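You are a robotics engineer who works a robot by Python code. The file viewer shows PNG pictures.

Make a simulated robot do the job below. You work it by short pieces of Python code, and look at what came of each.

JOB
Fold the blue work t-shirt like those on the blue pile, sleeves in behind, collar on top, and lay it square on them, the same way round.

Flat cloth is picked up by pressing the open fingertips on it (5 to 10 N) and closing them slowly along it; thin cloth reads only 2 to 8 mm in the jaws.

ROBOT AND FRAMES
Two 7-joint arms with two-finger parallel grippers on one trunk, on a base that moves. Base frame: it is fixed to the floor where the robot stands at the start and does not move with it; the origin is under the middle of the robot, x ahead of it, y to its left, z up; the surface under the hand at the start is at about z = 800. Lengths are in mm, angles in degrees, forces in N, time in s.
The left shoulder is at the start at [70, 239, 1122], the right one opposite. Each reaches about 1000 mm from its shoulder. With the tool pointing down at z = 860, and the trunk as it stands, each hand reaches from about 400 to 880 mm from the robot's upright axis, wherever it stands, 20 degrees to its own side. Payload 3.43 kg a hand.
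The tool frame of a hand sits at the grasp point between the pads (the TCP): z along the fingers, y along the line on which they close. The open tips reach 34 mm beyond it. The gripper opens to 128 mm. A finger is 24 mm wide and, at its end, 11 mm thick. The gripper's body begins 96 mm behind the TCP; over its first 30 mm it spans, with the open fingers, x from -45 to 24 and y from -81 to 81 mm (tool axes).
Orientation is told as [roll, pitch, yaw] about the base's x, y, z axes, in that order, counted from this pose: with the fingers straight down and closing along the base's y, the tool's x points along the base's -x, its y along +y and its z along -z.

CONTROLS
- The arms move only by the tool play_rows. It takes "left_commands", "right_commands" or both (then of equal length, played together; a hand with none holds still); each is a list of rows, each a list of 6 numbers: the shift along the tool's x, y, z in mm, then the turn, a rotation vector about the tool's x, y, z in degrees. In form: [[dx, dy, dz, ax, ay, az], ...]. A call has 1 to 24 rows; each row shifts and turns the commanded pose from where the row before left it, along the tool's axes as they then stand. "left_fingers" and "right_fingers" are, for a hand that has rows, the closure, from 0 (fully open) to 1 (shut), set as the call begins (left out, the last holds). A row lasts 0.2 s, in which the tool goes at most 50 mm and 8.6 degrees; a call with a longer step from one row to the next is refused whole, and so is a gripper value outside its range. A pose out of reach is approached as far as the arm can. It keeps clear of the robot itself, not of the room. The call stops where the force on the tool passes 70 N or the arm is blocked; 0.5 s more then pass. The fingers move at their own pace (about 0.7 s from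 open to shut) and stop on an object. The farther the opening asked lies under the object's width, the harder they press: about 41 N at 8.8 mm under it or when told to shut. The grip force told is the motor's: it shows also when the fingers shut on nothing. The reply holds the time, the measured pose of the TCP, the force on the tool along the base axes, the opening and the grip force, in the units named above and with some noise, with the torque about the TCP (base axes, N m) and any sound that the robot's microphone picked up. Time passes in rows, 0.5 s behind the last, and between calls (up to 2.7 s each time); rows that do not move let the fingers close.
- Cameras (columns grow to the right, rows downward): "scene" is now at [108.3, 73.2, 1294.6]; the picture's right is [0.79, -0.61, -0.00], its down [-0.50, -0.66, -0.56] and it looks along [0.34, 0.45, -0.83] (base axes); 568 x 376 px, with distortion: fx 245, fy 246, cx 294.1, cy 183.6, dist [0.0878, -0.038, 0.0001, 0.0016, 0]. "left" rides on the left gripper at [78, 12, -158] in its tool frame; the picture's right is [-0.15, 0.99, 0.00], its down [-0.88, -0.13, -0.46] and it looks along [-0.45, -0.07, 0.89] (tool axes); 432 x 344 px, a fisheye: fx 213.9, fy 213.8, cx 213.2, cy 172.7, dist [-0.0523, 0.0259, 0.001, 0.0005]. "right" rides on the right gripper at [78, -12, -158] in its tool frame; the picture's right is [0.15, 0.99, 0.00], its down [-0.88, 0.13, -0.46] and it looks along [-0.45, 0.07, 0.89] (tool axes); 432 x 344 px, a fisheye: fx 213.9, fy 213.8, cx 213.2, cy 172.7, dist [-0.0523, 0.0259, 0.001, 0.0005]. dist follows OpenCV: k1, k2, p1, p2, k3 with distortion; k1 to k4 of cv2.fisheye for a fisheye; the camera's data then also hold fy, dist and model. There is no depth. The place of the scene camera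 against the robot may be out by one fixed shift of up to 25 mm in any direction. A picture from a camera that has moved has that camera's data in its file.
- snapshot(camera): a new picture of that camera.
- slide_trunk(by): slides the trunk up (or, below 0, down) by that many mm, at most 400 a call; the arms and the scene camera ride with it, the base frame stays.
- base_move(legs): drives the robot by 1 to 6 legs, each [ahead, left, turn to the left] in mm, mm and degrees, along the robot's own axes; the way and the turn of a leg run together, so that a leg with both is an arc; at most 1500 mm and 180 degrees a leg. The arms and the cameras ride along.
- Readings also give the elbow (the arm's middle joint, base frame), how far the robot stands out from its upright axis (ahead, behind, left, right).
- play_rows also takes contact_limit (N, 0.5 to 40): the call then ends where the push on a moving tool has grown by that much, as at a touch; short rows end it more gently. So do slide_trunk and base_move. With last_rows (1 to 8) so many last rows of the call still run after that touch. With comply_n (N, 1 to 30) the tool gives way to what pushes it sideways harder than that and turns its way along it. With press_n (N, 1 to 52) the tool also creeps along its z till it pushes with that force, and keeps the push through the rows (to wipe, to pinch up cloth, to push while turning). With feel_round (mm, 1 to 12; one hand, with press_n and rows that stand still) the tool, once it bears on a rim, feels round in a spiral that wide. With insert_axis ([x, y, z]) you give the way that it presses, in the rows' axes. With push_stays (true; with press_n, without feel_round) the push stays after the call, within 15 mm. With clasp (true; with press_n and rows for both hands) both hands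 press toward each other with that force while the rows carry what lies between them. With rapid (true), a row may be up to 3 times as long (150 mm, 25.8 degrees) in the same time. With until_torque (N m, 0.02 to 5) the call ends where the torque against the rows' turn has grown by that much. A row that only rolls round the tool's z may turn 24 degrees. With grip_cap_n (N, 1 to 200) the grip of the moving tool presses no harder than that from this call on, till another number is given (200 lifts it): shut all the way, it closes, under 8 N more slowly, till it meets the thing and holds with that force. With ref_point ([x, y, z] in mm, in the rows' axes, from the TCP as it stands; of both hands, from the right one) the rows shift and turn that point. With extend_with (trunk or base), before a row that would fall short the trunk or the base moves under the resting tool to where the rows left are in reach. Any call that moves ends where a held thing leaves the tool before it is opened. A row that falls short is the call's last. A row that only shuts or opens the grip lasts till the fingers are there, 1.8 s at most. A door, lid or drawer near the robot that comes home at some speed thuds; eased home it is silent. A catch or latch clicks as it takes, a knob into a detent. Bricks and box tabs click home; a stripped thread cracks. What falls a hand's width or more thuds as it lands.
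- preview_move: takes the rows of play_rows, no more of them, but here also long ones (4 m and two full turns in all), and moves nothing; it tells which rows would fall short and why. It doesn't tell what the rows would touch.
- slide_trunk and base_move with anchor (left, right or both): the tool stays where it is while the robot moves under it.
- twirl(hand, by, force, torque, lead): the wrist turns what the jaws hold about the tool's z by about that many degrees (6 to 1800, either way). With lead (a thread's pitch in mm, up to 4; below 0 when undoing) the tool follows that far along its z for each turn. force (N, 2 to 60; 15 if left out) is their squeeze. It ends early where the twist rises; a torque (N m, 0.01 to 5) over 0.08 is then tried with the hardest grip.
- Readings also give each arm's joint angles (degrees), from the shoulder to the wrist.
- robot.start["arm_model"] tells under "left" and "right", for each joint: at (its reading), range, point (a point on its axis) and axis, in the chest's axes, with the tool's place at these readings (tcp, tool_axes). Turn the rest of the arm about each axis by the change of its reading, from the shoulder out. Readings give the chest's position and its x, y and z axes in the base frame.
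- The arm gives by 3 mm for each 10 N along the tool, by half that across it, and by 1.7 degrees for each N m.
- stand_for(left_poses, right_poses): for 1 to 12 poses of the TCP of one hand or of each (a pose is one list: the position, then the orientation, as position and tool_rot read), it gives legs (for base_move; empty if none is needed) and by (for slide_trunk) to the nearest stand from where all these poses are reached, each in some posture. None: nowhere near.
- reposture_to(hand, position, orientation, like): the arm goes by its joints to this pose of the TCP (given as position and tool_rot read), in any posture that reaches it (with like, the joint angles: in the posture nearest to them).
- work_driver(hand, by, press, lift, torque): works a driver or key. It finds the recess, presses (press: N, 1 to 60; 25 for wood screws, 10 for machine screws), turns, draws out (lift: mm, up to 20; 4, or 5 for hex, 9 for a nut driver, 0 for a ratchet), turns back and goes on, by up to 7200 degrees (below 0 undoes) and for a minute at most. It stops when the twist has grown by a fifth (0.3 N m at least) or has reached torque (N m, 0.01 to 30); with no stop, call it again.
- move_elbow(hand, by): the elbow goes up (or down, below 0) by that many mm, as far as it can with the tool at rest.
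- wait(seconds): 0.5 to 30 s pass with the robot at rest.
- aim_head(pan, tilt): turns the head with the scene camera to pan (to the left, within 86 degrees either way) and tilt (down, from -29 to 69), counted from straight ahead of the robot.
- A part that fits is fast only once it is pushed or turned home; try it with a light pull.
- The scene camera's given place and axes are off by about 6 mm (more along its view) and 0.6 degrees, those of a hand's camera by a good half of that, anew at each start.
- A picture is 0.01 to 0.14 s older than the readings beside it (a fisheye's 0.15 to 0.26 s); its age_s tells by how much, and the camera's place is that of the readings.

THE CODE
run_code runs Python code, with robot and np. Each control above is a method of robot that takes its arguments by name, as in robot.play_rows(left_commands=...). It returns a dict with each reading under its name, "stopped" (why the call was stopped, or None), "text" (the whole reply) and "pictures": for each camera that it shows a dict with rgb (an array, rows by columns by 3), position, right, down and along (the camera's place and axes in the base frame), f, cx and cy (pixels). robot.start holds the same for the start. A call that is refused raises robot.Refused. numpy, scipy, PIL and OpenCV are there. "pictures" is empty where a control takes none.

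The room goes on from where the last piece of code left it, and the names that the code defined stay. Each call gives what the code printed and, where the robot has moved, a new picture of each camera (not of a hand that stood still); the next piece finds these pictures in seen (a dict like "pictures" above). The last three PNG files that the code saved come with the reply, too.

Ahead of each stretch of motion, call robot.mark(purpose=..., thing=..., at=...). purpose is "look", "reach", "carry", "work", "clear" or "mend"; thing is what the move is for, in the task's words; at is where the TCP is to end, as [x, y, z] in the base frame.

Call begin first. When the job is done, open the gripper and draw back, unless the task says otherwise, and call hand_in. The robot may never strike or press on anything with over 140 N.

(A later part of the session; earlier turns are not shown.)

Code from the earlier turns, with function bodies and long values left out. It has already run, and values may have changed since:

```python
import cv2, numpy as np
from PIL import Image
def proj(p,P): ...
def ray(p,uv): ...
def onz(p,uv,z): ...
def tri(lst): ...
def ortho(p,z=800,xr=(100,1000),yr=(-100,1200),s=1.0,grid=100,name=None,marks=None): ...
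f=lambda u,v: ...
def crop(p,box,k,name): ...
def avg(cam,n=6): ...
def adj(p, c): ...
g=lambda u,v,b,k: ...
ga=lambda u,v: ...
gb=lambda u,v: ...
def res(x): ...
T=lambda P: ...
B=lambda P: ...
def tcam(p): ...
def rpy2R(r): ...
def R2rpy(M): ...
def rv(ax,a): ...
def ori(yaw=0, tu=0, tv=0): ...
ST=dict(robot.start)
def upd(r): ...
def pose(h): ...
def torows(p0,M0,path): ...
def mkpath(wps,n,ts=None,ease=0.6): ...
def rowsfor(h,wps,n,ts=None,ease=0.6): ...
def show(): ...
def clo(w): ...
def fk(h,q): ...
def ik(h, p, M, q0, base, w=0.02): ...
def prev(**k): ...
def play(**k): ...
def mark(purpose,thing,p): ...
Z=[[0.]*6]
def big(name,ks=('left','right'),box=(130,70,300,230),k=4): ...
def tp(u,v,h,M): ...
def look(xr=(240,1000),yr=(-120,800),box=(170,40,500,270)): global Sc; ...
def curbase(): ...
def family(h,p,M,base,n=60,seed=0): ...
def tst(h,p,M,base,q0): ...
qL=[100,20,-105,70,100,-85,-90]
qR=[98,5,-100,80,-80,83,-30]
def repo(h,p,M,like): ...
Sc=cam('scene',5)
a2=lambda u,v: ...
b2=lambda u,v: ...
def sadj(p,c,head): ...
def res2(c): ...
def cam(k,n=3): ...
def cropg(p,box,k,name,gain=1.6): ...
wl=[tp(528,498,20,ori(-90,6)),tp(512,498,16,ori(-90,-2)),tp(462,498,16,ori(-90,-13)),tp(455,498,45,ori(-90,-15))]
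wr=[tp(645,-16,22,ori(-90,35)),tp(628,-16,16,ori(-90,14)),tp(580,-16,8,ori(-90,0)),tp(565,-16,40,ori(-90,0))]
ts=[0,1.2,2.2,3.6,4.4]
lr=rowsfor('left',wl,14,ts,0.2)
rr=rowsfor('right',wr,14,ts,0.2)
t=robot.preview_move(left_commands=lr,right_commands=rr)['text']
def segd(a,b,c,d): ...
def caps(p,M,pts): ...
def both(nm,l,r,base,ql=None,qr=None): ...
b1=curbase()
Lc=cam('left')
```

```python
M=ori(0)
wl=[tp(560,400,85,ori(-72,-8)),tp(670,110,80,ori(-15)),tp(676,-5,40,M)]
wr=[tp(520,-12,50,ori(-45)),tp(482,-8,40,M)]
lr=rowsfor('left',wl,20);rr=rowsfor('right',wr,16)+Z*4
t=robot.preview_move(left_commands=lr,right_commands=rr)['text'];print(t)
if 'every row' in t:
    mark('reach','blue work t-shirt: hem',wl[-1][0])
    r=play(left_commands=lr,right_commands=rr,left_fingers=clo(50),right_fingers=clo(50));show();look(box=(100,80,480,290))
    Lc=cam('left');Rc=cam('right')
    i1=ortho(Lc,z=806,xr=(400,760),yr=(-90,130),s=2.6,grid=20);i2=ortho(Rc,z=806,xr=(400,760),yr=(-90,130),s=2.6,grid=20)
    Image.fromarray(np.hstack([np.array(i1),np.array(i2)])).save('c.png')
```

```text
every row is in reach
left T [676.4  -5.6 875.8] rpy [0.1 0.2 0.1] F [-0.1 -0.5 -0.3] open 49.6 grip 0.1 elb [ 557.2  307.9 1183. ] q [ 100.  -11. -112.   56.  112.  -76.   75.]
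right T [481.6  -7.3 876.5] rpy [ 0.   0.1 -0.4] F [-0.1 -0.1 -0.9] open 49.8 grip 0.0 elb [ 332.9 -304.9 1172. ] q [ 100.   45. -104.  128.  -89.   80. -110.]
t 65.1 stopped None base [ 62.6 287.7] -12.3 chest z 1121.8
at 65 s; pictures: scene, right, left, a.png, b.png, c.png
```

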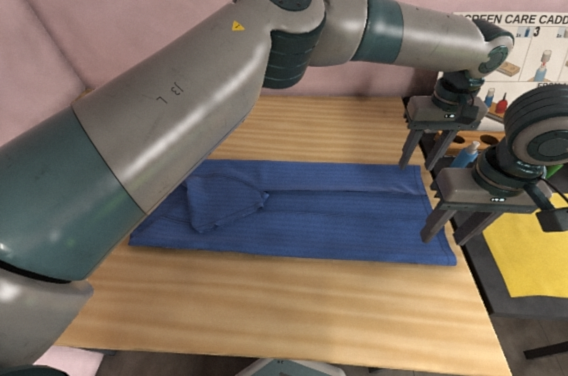

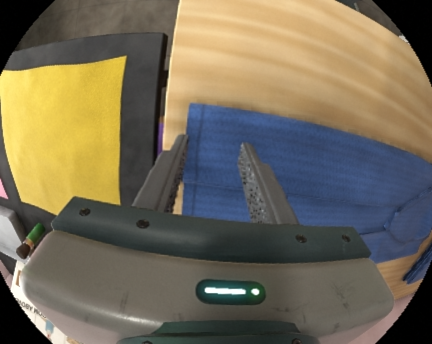

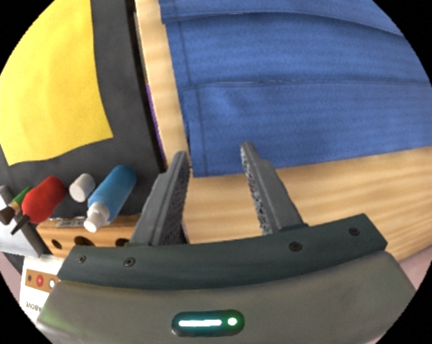

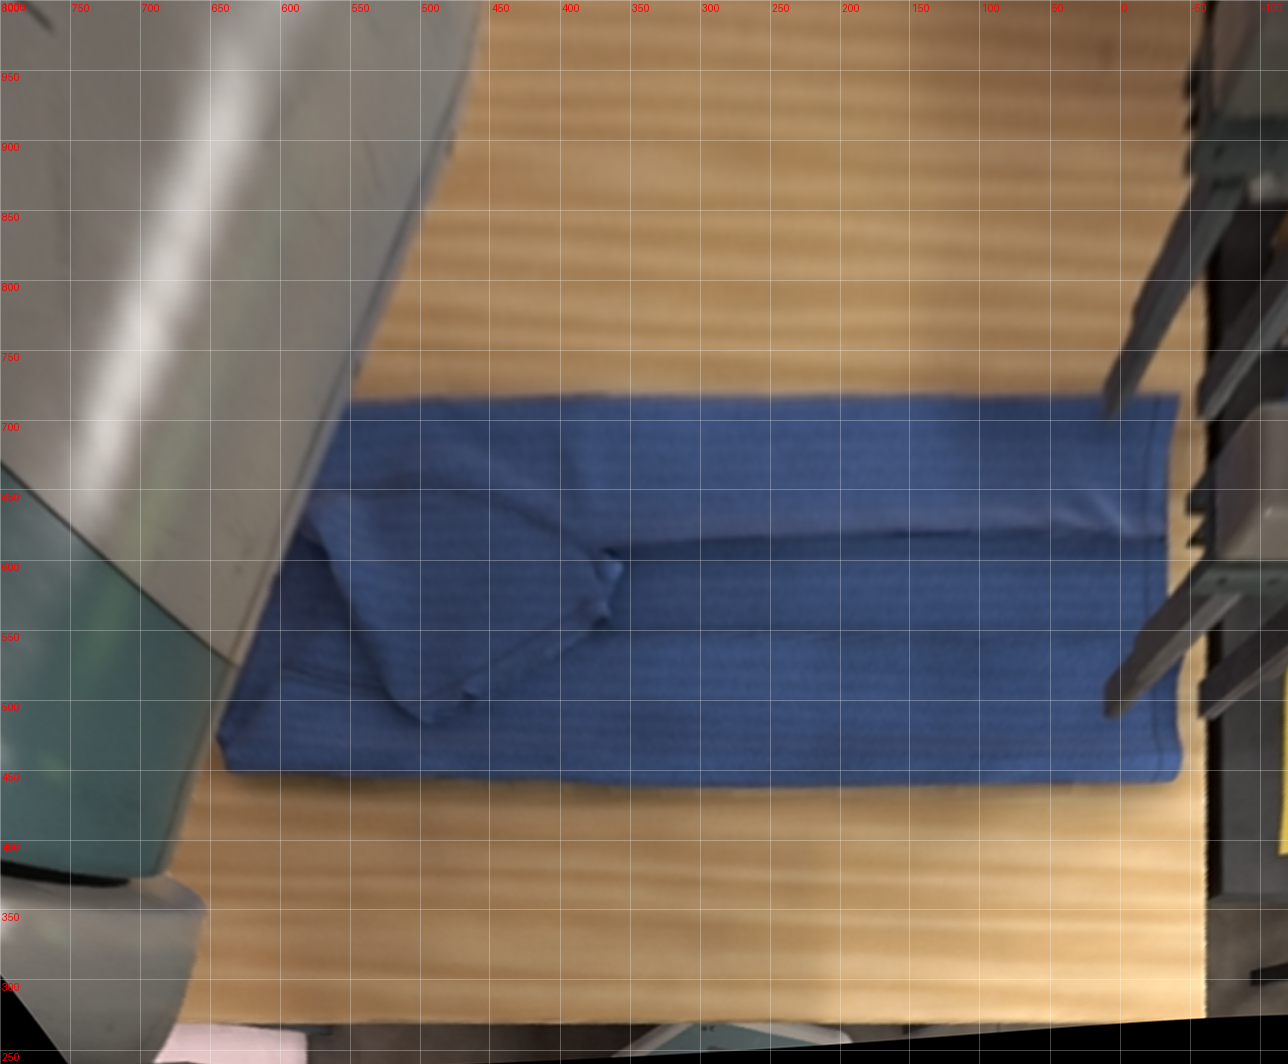

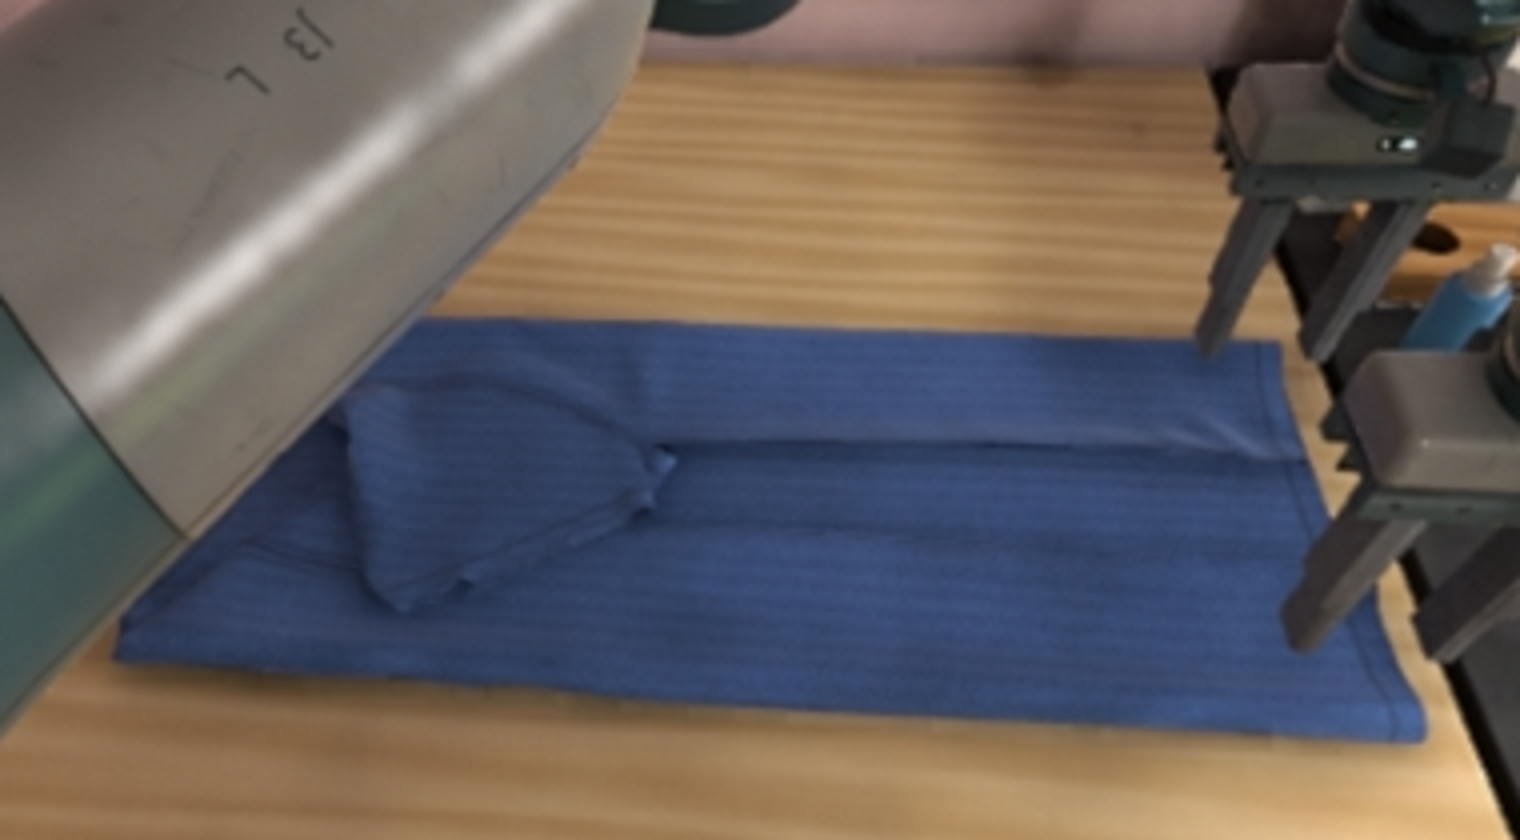

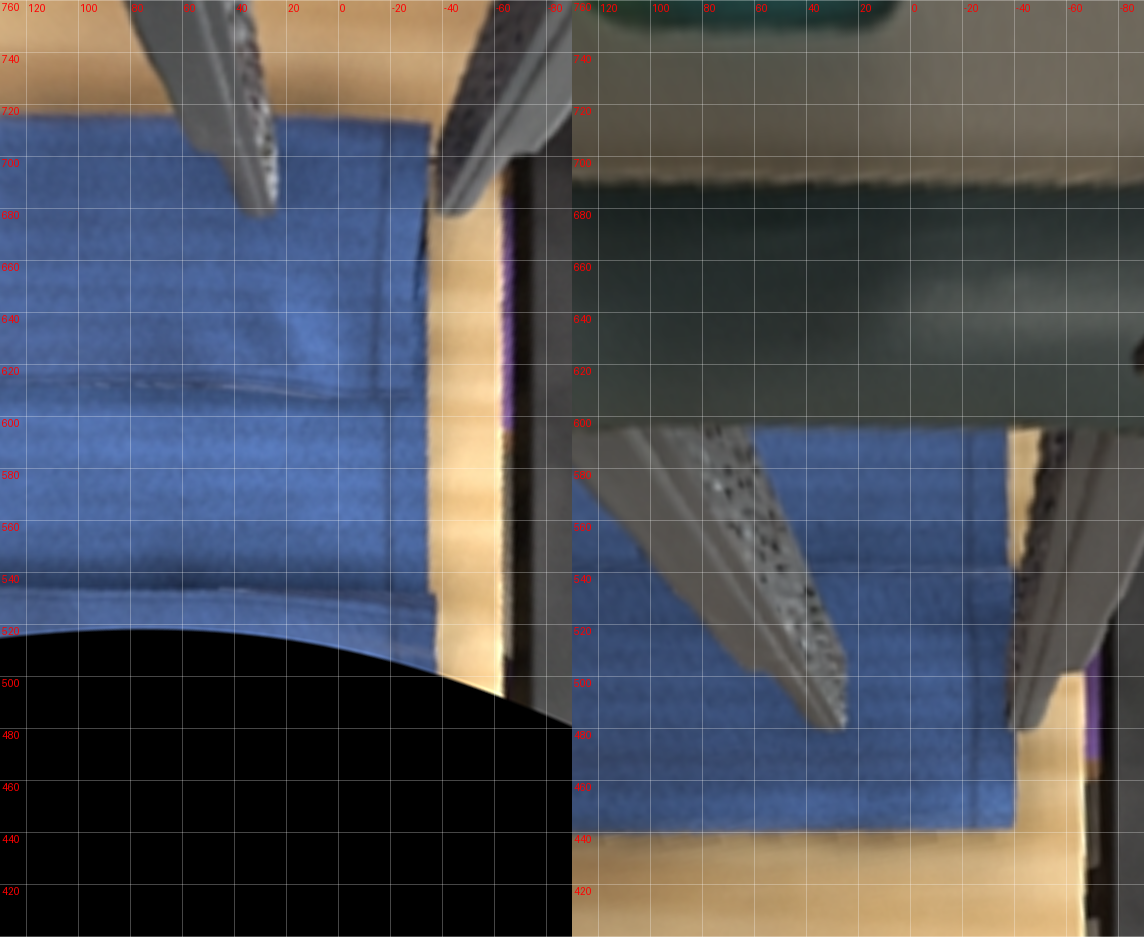

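```python
mark('reach','blue work t-shirt: hem',[679,0,839])
r=play(left_commands=rowsfor('left',[tp(679,0,8,M)],5),right_commands=rowsfor('right',[tp(479,-7,8,M)],5))
r=play(left_commands=Z*6,right_commands=Z*6,press_n=8);show()
if min(ST['left_force'][2],ST['right_force'][2])>5:
    mark('work','blue work t-shirt: pinch the hem',[679,0,839])
    r=play(left_commands=Z*7,right_commands=Z*7,press_n=8,left_fingers=1,right_fingers=1,grip_cap_n=40);show()
look(box=(100,80,480,290));big('c.png')
```

```text
left T [679.2   0.3 838.7] rpy [-0.1 -0.4  0.1] F [ 0.4 -0.6  7.6] open 49.8 grip 0.3 elb [ 561.9  311.  1160. ] q [  97.  -11. -113.   56.  109.  -74.   76.]
right T [479.2  -7.3 839.3] rpy [-0.1 -0.1  0.1] F [ 0.2 -0.8  9.2] open 49.8 grip 0.2 elb [ 337.  -304.7 1148. ] q [  96.   45. -106.  128.  -94.   78. -109.]
t 68.0 stopped None base [ 62.6 287.7] -12.3 chest z 1121.9
left T [679.3   0.9 838.5] rpy [ 0.  -0.5 -0.1] F [0.3 0.1 7.7] open 8.4 grip 22.3 elb [ 562.1  311.9 1159. ] q [  97.  -11. -113.   56.  109.  -74.   76.]
right T [478.9  -6.8 839.4] rpy [-0.1 -0.2  0.2] F [-0.  -1.   8.8] open 7.8 grip 26.5 elb [ 337.  -304.7 1148. ] q [  96.   45. -106.  128.  -94.   78. -109.]
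t 70.9 stopped None base [ 62.6 287.7] -12.3 chest z 1121.8
at 71 s; pictures: scene, right, left, a.png, b.png, c.png
```

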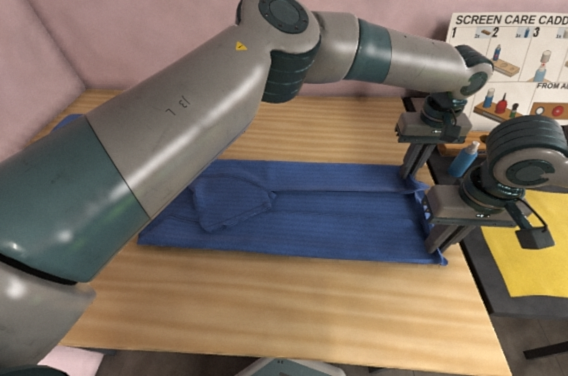

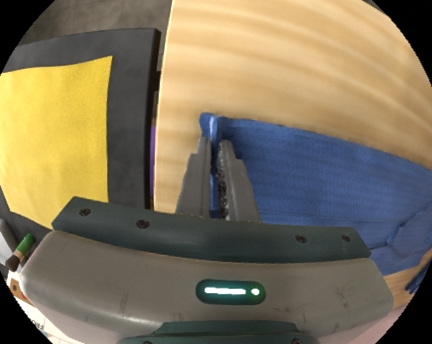

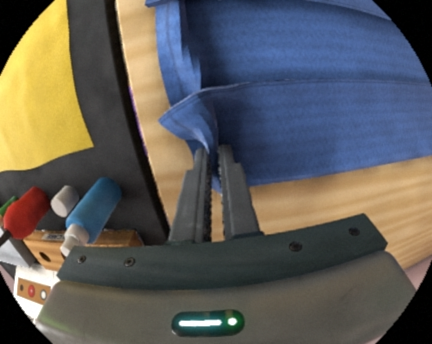

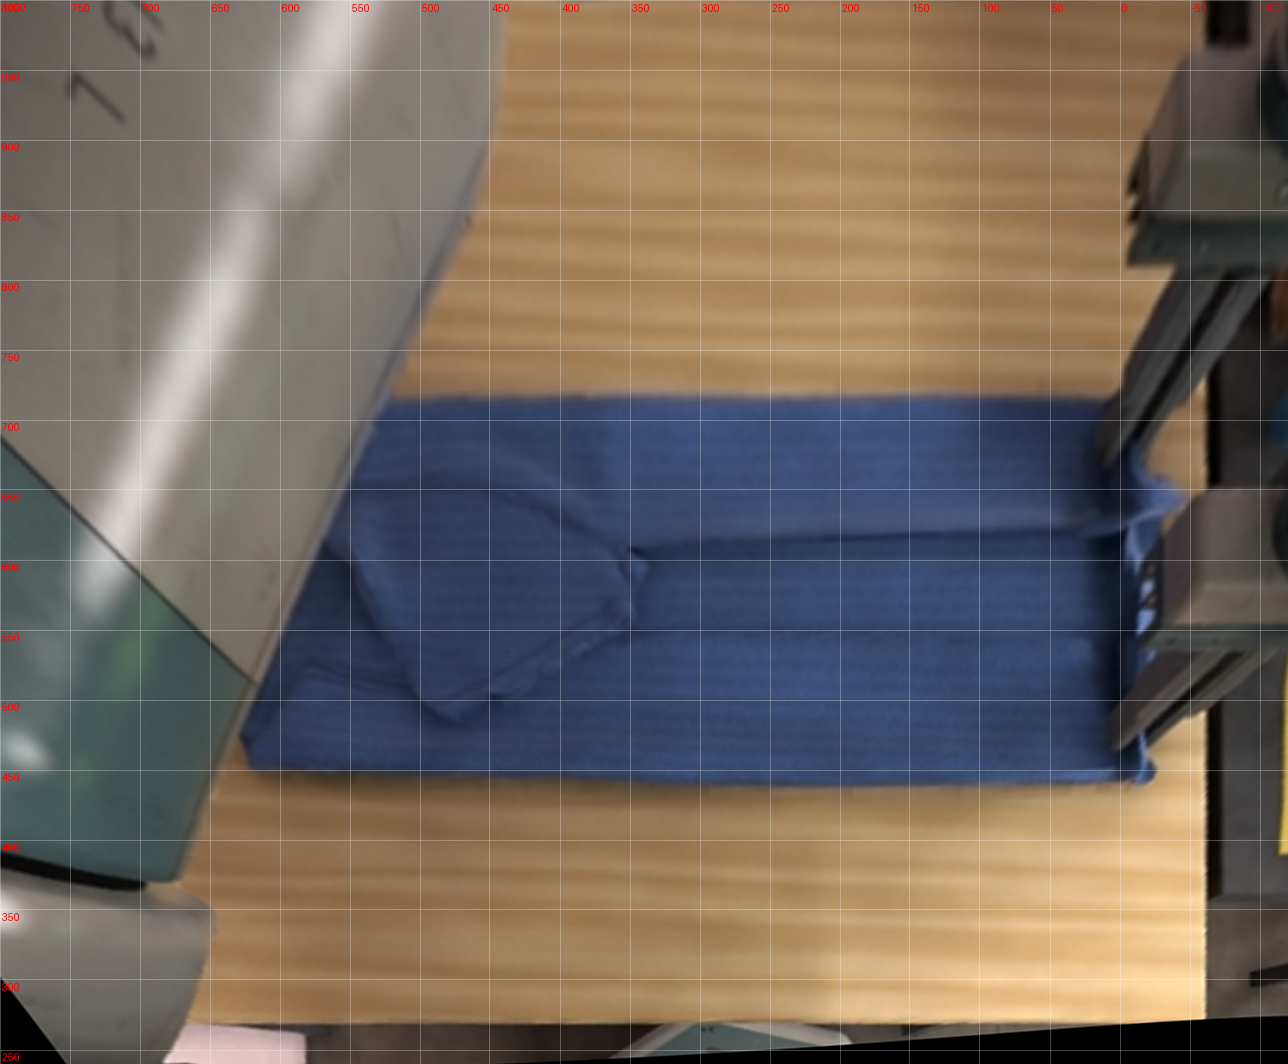

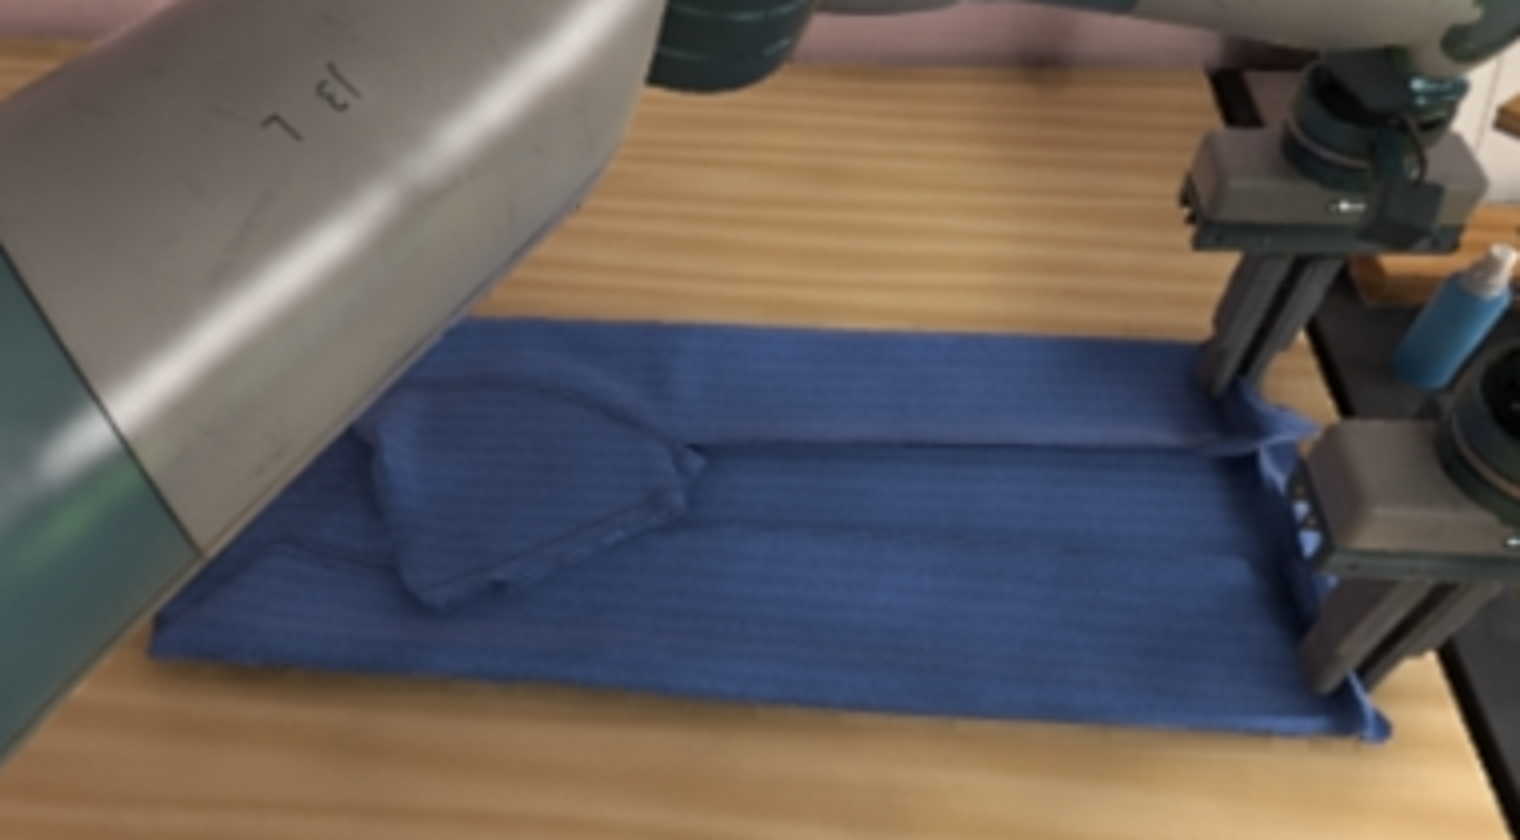

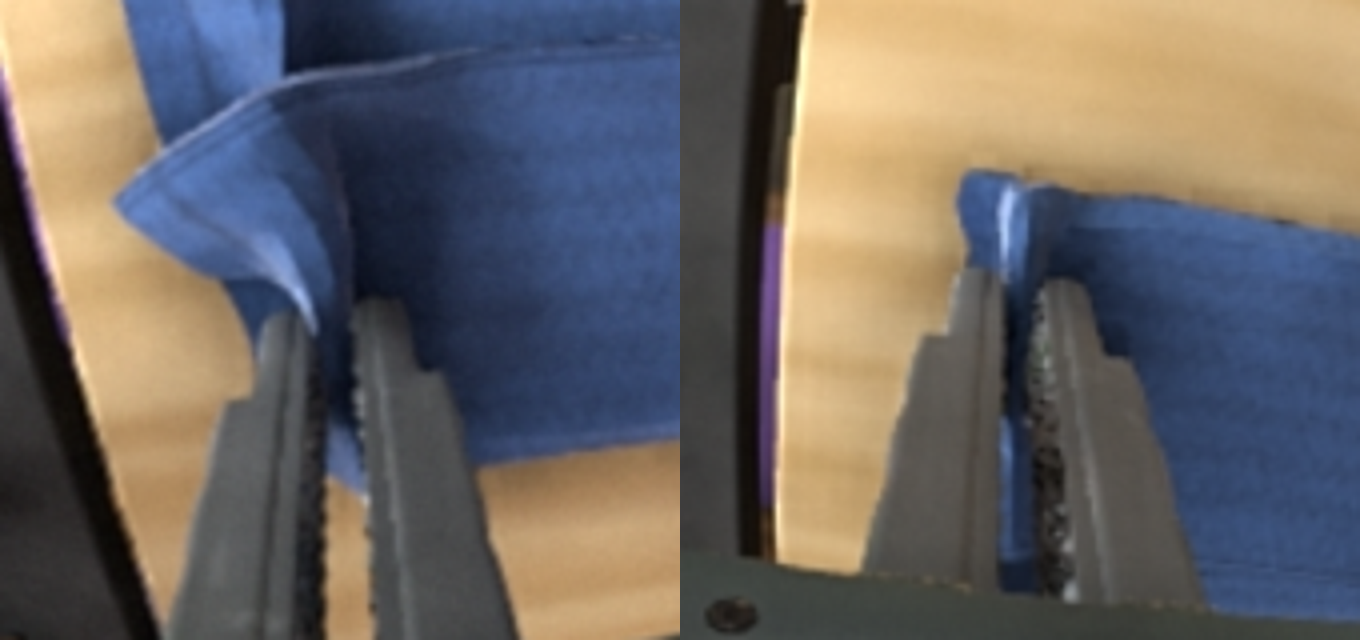

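```python
arc=[(22,70,0),(100,180,-3),(200,245,-6),(310,264,-10)]
wl=[tp(679,v+3,h,ori(0,0,a)) for v,h,a in arc]; wr=[tp(479,v-4*(1-v/560),h,ori(0,0,a)) for v,h,a in arc]
ts=[0,0.75,2.1,3.3,4.4]
lr=rowsfor('left',wl,20,ts,0.6);rr=rowsfor('right',wr,20,ts,0.6)
t=robot.preview_move(left_commands=lr,right_commands=rr)['text'];print(t)
if 'every row' in t:
    mark('work','blue work t-shirt: fold the hem up to the shoulders',wl[-1][0])
    r=play(left_commands=lr,right_commands=rr);show();look(box=(100,40,480,290))
```

```text
every row is in reach
left T [ 679.7  319.3 1096.3] rpy [-9.8  0.4 -0.1] F [-0.6 -0.8 -0.2] open 8.4 grip 21.8 elb [ 537.2  665.9 1300. ] q [ 121.   37. -103.   98.  118.  -84.   71.]
right T [ 480.5  314.  1096.9] rpy [-9.7  0.4  0.3] F [-1.1 -1.  -0.7] open 7.6 grip 26.0 elb [ 441.3   17.6 1351. ] q [123.  -3. -89. 100. -58.  93. -92.]
t 76.3 stopped None base [ 62.6 287.7] -12.3 chest z 1121.1
at 77 s; pictures: scene, right, left, a.png, b.png
```

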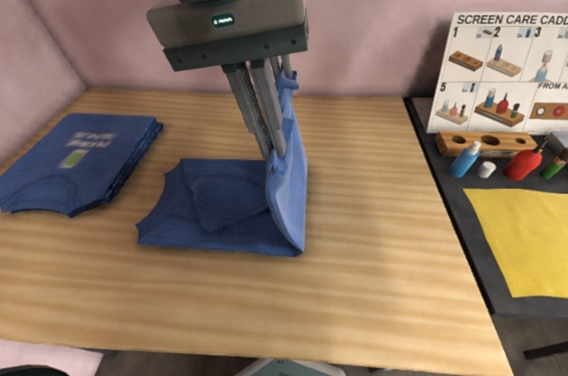

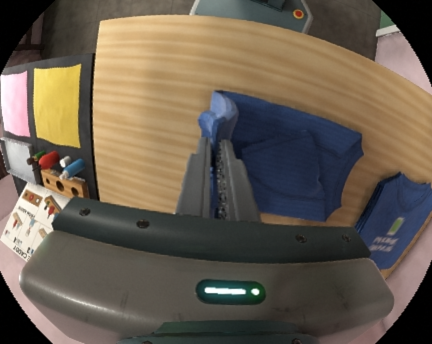

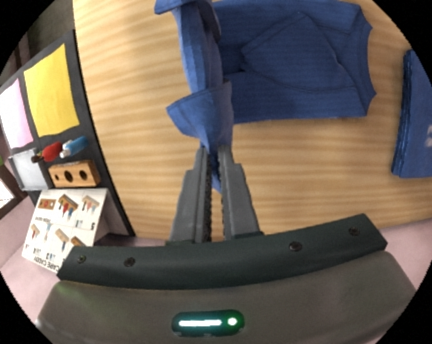

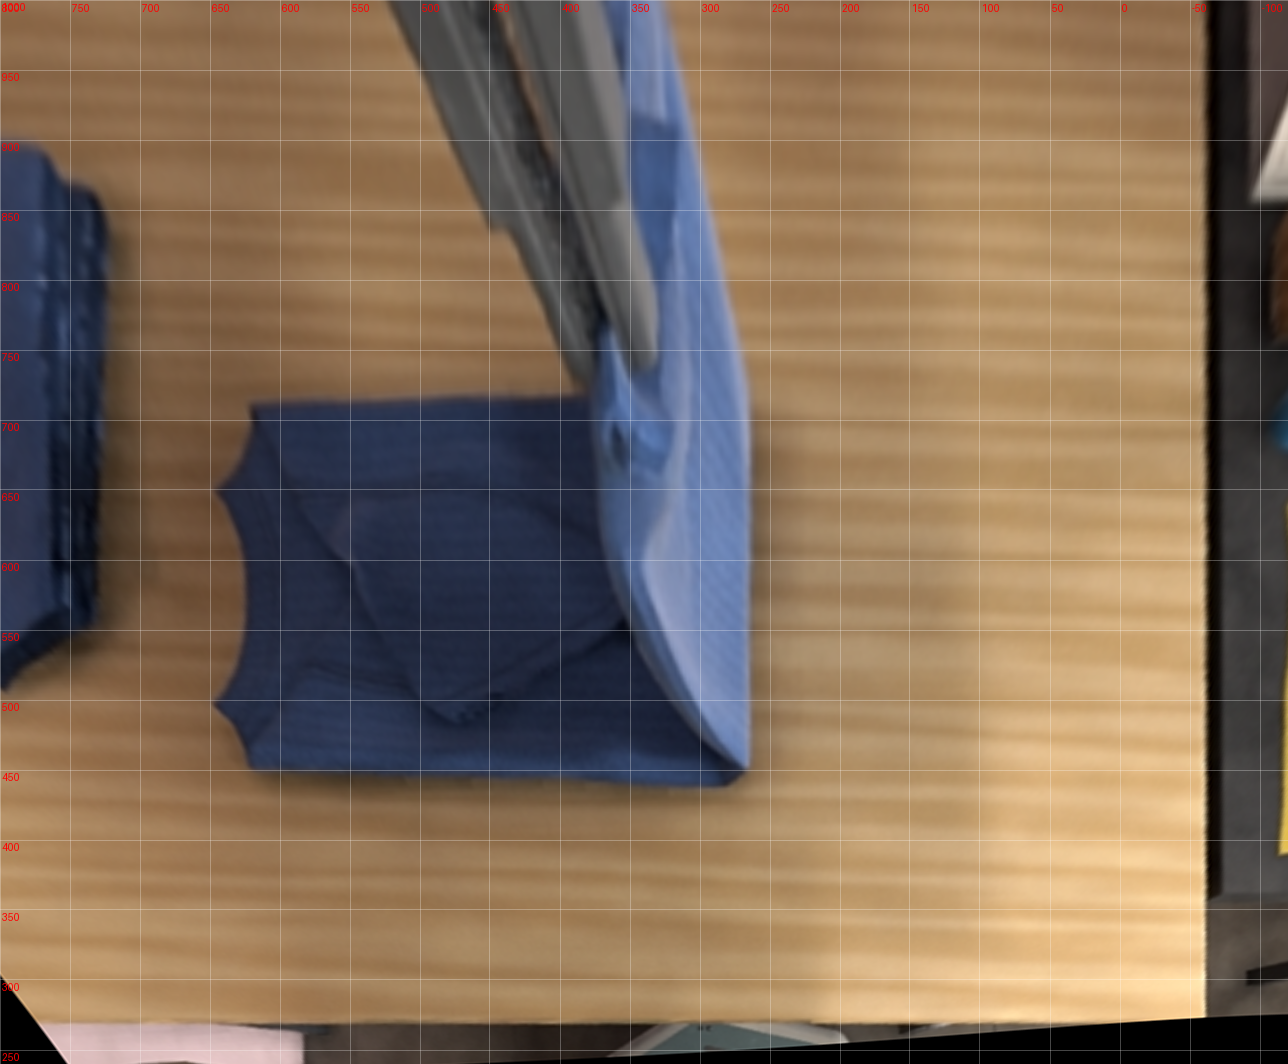

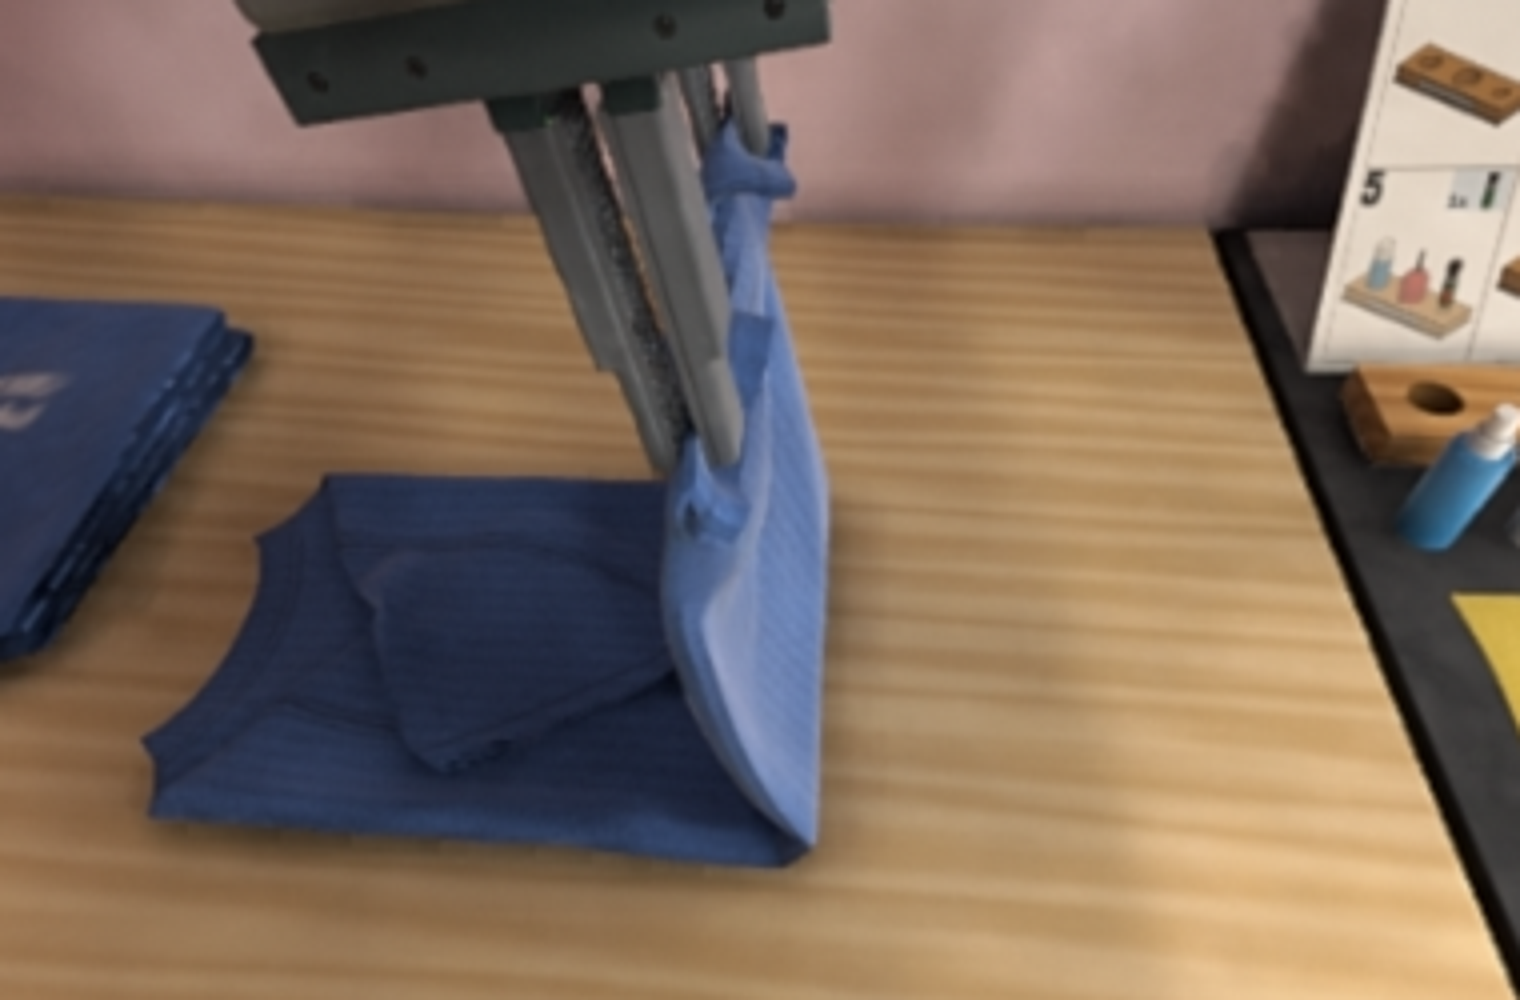

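```python
def leg_to(u,v,hd):
    b=curbase(); turn=hd-b[2]; d=rv([0,0,1],-(b[2]+turn/2))@np.array([u-b[0],v-b[1],0])
    k=1 if abs(turn)<1e-3 else np.radians(turn/2)/np.sin(np.radians(turn/2))
    return [float(d[0]*k),float(d[1]*k),float(turn)]
lg=leg_to(50,390,10);print(lg)
mark('work','blue work t-shirt: fold the hem up to the shoulders',pose('left')[0])
r=upd(robot.base_move(legs=[lg],anchor='both'));show()
arc=[(420,228,-15),(505,150,-20),(550,75,-24),(563,30,-26)]
wl=[tp(677,v+1,h,ori(0,0,a)) for v,h,a in arc]; wr=[tp(480,v,h,ori(0,0,a)) for v,h,a in arc]
ts=[0,1.15,2.3,3.2,3.7]
lr=rowsfor('left',wl,17,ts,0.6);rr=rowsfor('right',wr,17,ts,0.6)
t=robot.preview_move(left_commands=lr,right_commands=rr)['text'];print(t)
look(box=(100,40,480,290))
```

```text
[-14.72246919527385, 102.69834556611849, 22.3]
left T [ 680.6  316.3 1096. ] rpy [-10.2   0.3   0. ] F [ 0.2 -0.  -0.3] open 8.4 grip 21.8 elb [ 472.4  625.5 1291. ] q [114.  -6. -96.  61. 120. -86.  58.]
right T [ 480.9  312.2 1097.1] rpy [-10.    0.3  -0.1] F [ 0.1 -0.4 -1. ] open 7.6 grip 26.2 elb [ 501.3   16.1 1335. ] q [125.  33. -94. 124. -56.  96. -81.]
t 80.6 stopped None base [ 47.4 390.1] 10.0 chest z 1121.2
every row is in reach
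at 81 s; pictures: scene, left, a.png, b.png
```

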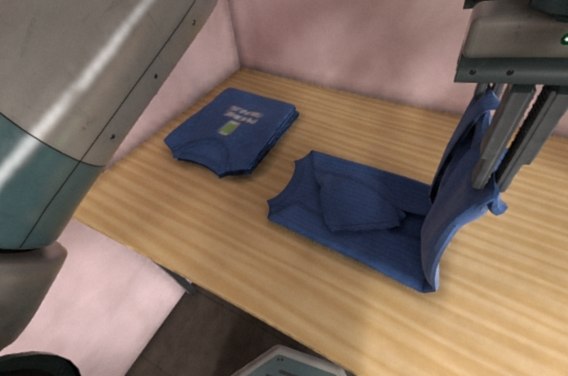

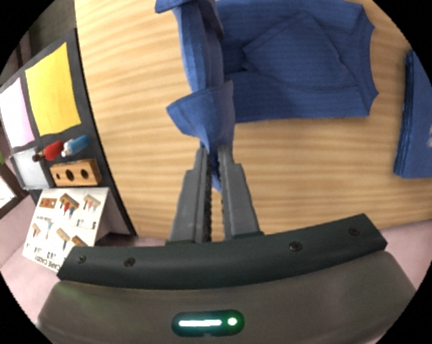

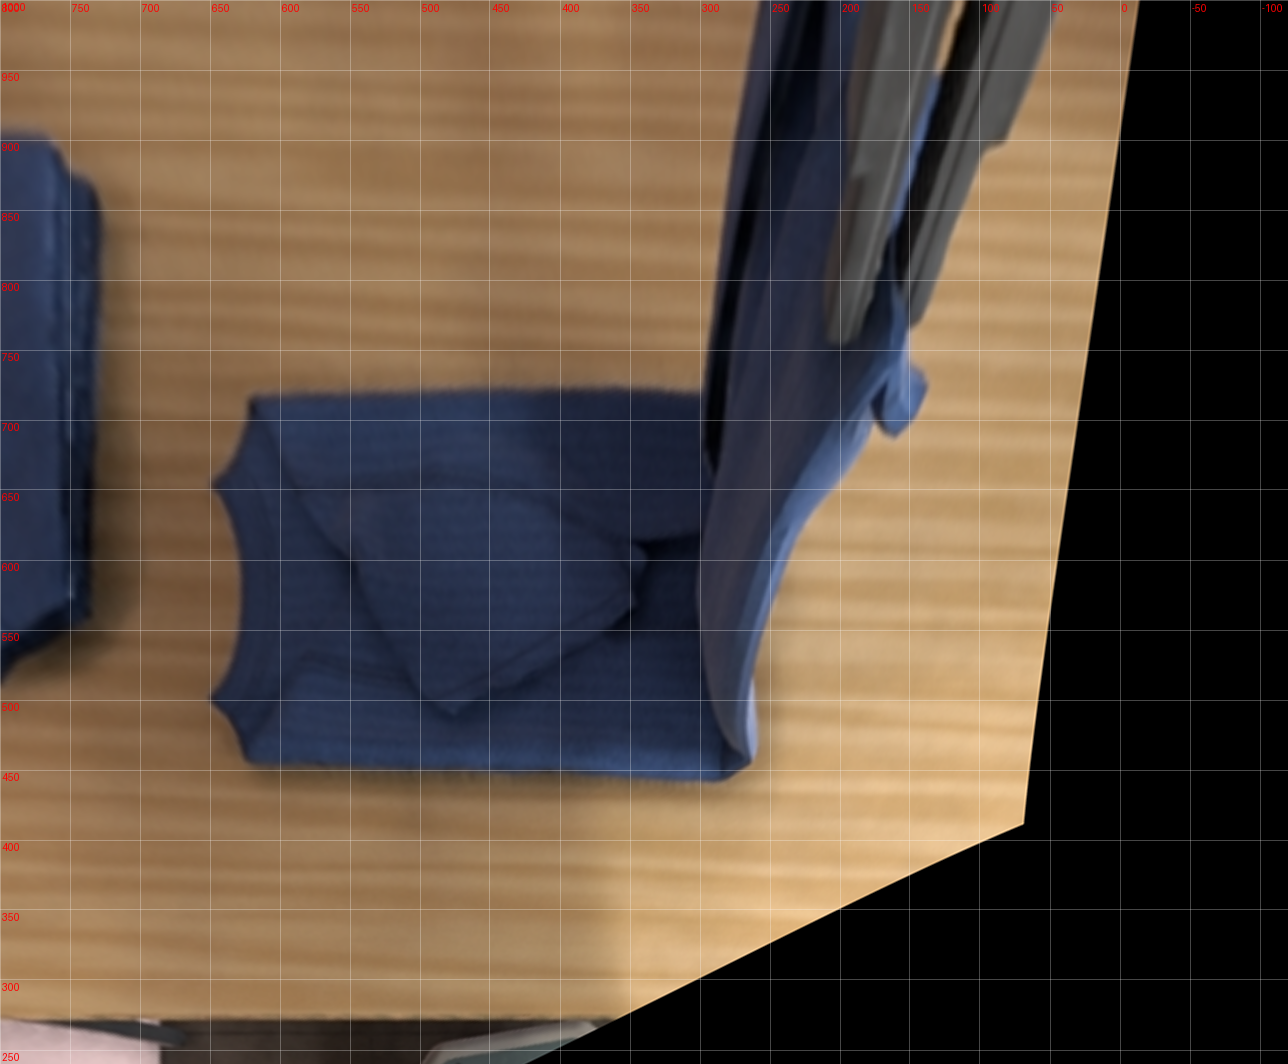

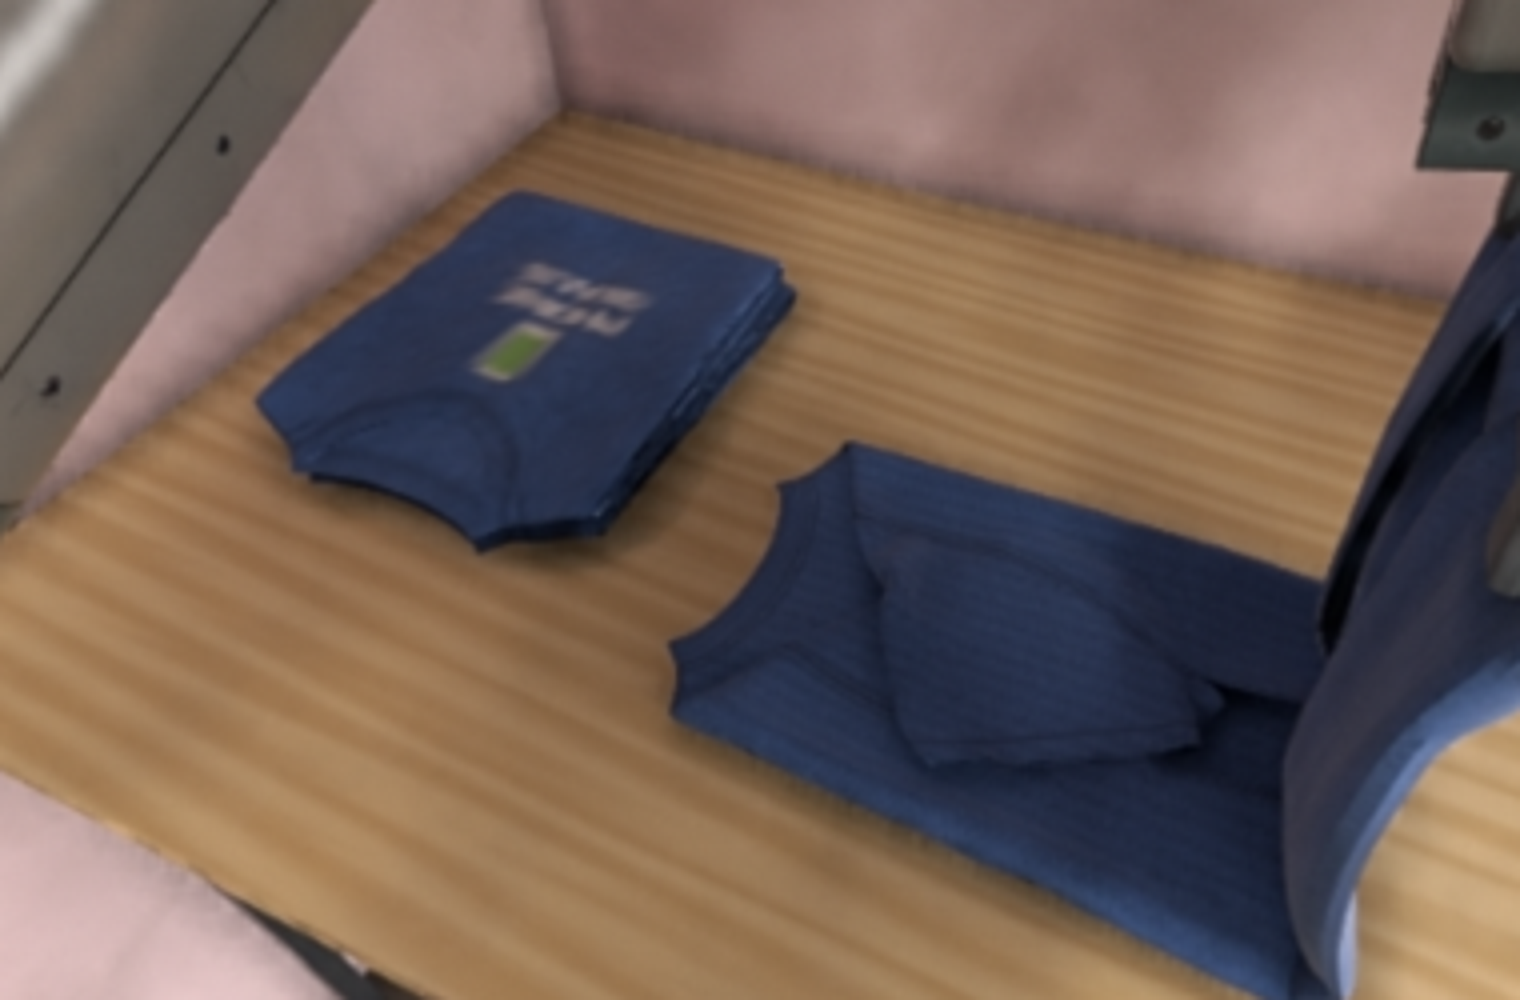

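```python
A3=Sc
wl=[tp(680,v+1,h,ori(0,0,a)) for v,h,a in arc]; wr=[tp(481,v,h,ori(0,0,a)) for v,h,a in arc]
lr=rowsfor('left',wl,17,ts,0.6);rr=rowsfor('right',wr,17,ts,0.6)
mark('work','blue work t-shirt: fold the hem up to the shoulders',wl[-1][0])
r=play(left_commands=lr,right_commands=rr);show();look(yr=(150,1100),box=(200,80,520,320))
Lc=cam('left');Rc=cam('right')
i1=ortho(Lc,z=815,xr=(400,780),yr=(240,720),s=1.7,grid=20);i2=ortho(Rc,z=815,xr=(400,780),yr=(240,720),s=1.7,grid=20)
Image.fromarray(np.hstack([np.array(i1),np.array(i2)])).save('c.png')
```

```text
left T [679.5 580.3 863. ] rpy [-25.9  -0.2  -0.2] F [ 0.4 -1.5  0.5] open 8.2 grip 21.3 elb [ 419.9  898.3 1126. ] q [ 91.  32. -99.  88. 111. -64.  40.]
right T [480.7 579.8 863.4] rpy [-25.7  -0.2   0.1] F [ 0.2 -1.2 -0.3] open 7.3 grip 25.5 elb [ 528.5  370.2 1205. ] q [ 104.  -15. -112.   87.  -68.   91.  -76.]
t 85.0 stopped None base [ 47.4 390.1] 10.0 chest z 1120.9
at 85 s; pictures: scene, right, left, a.png, b.png, c.png
```

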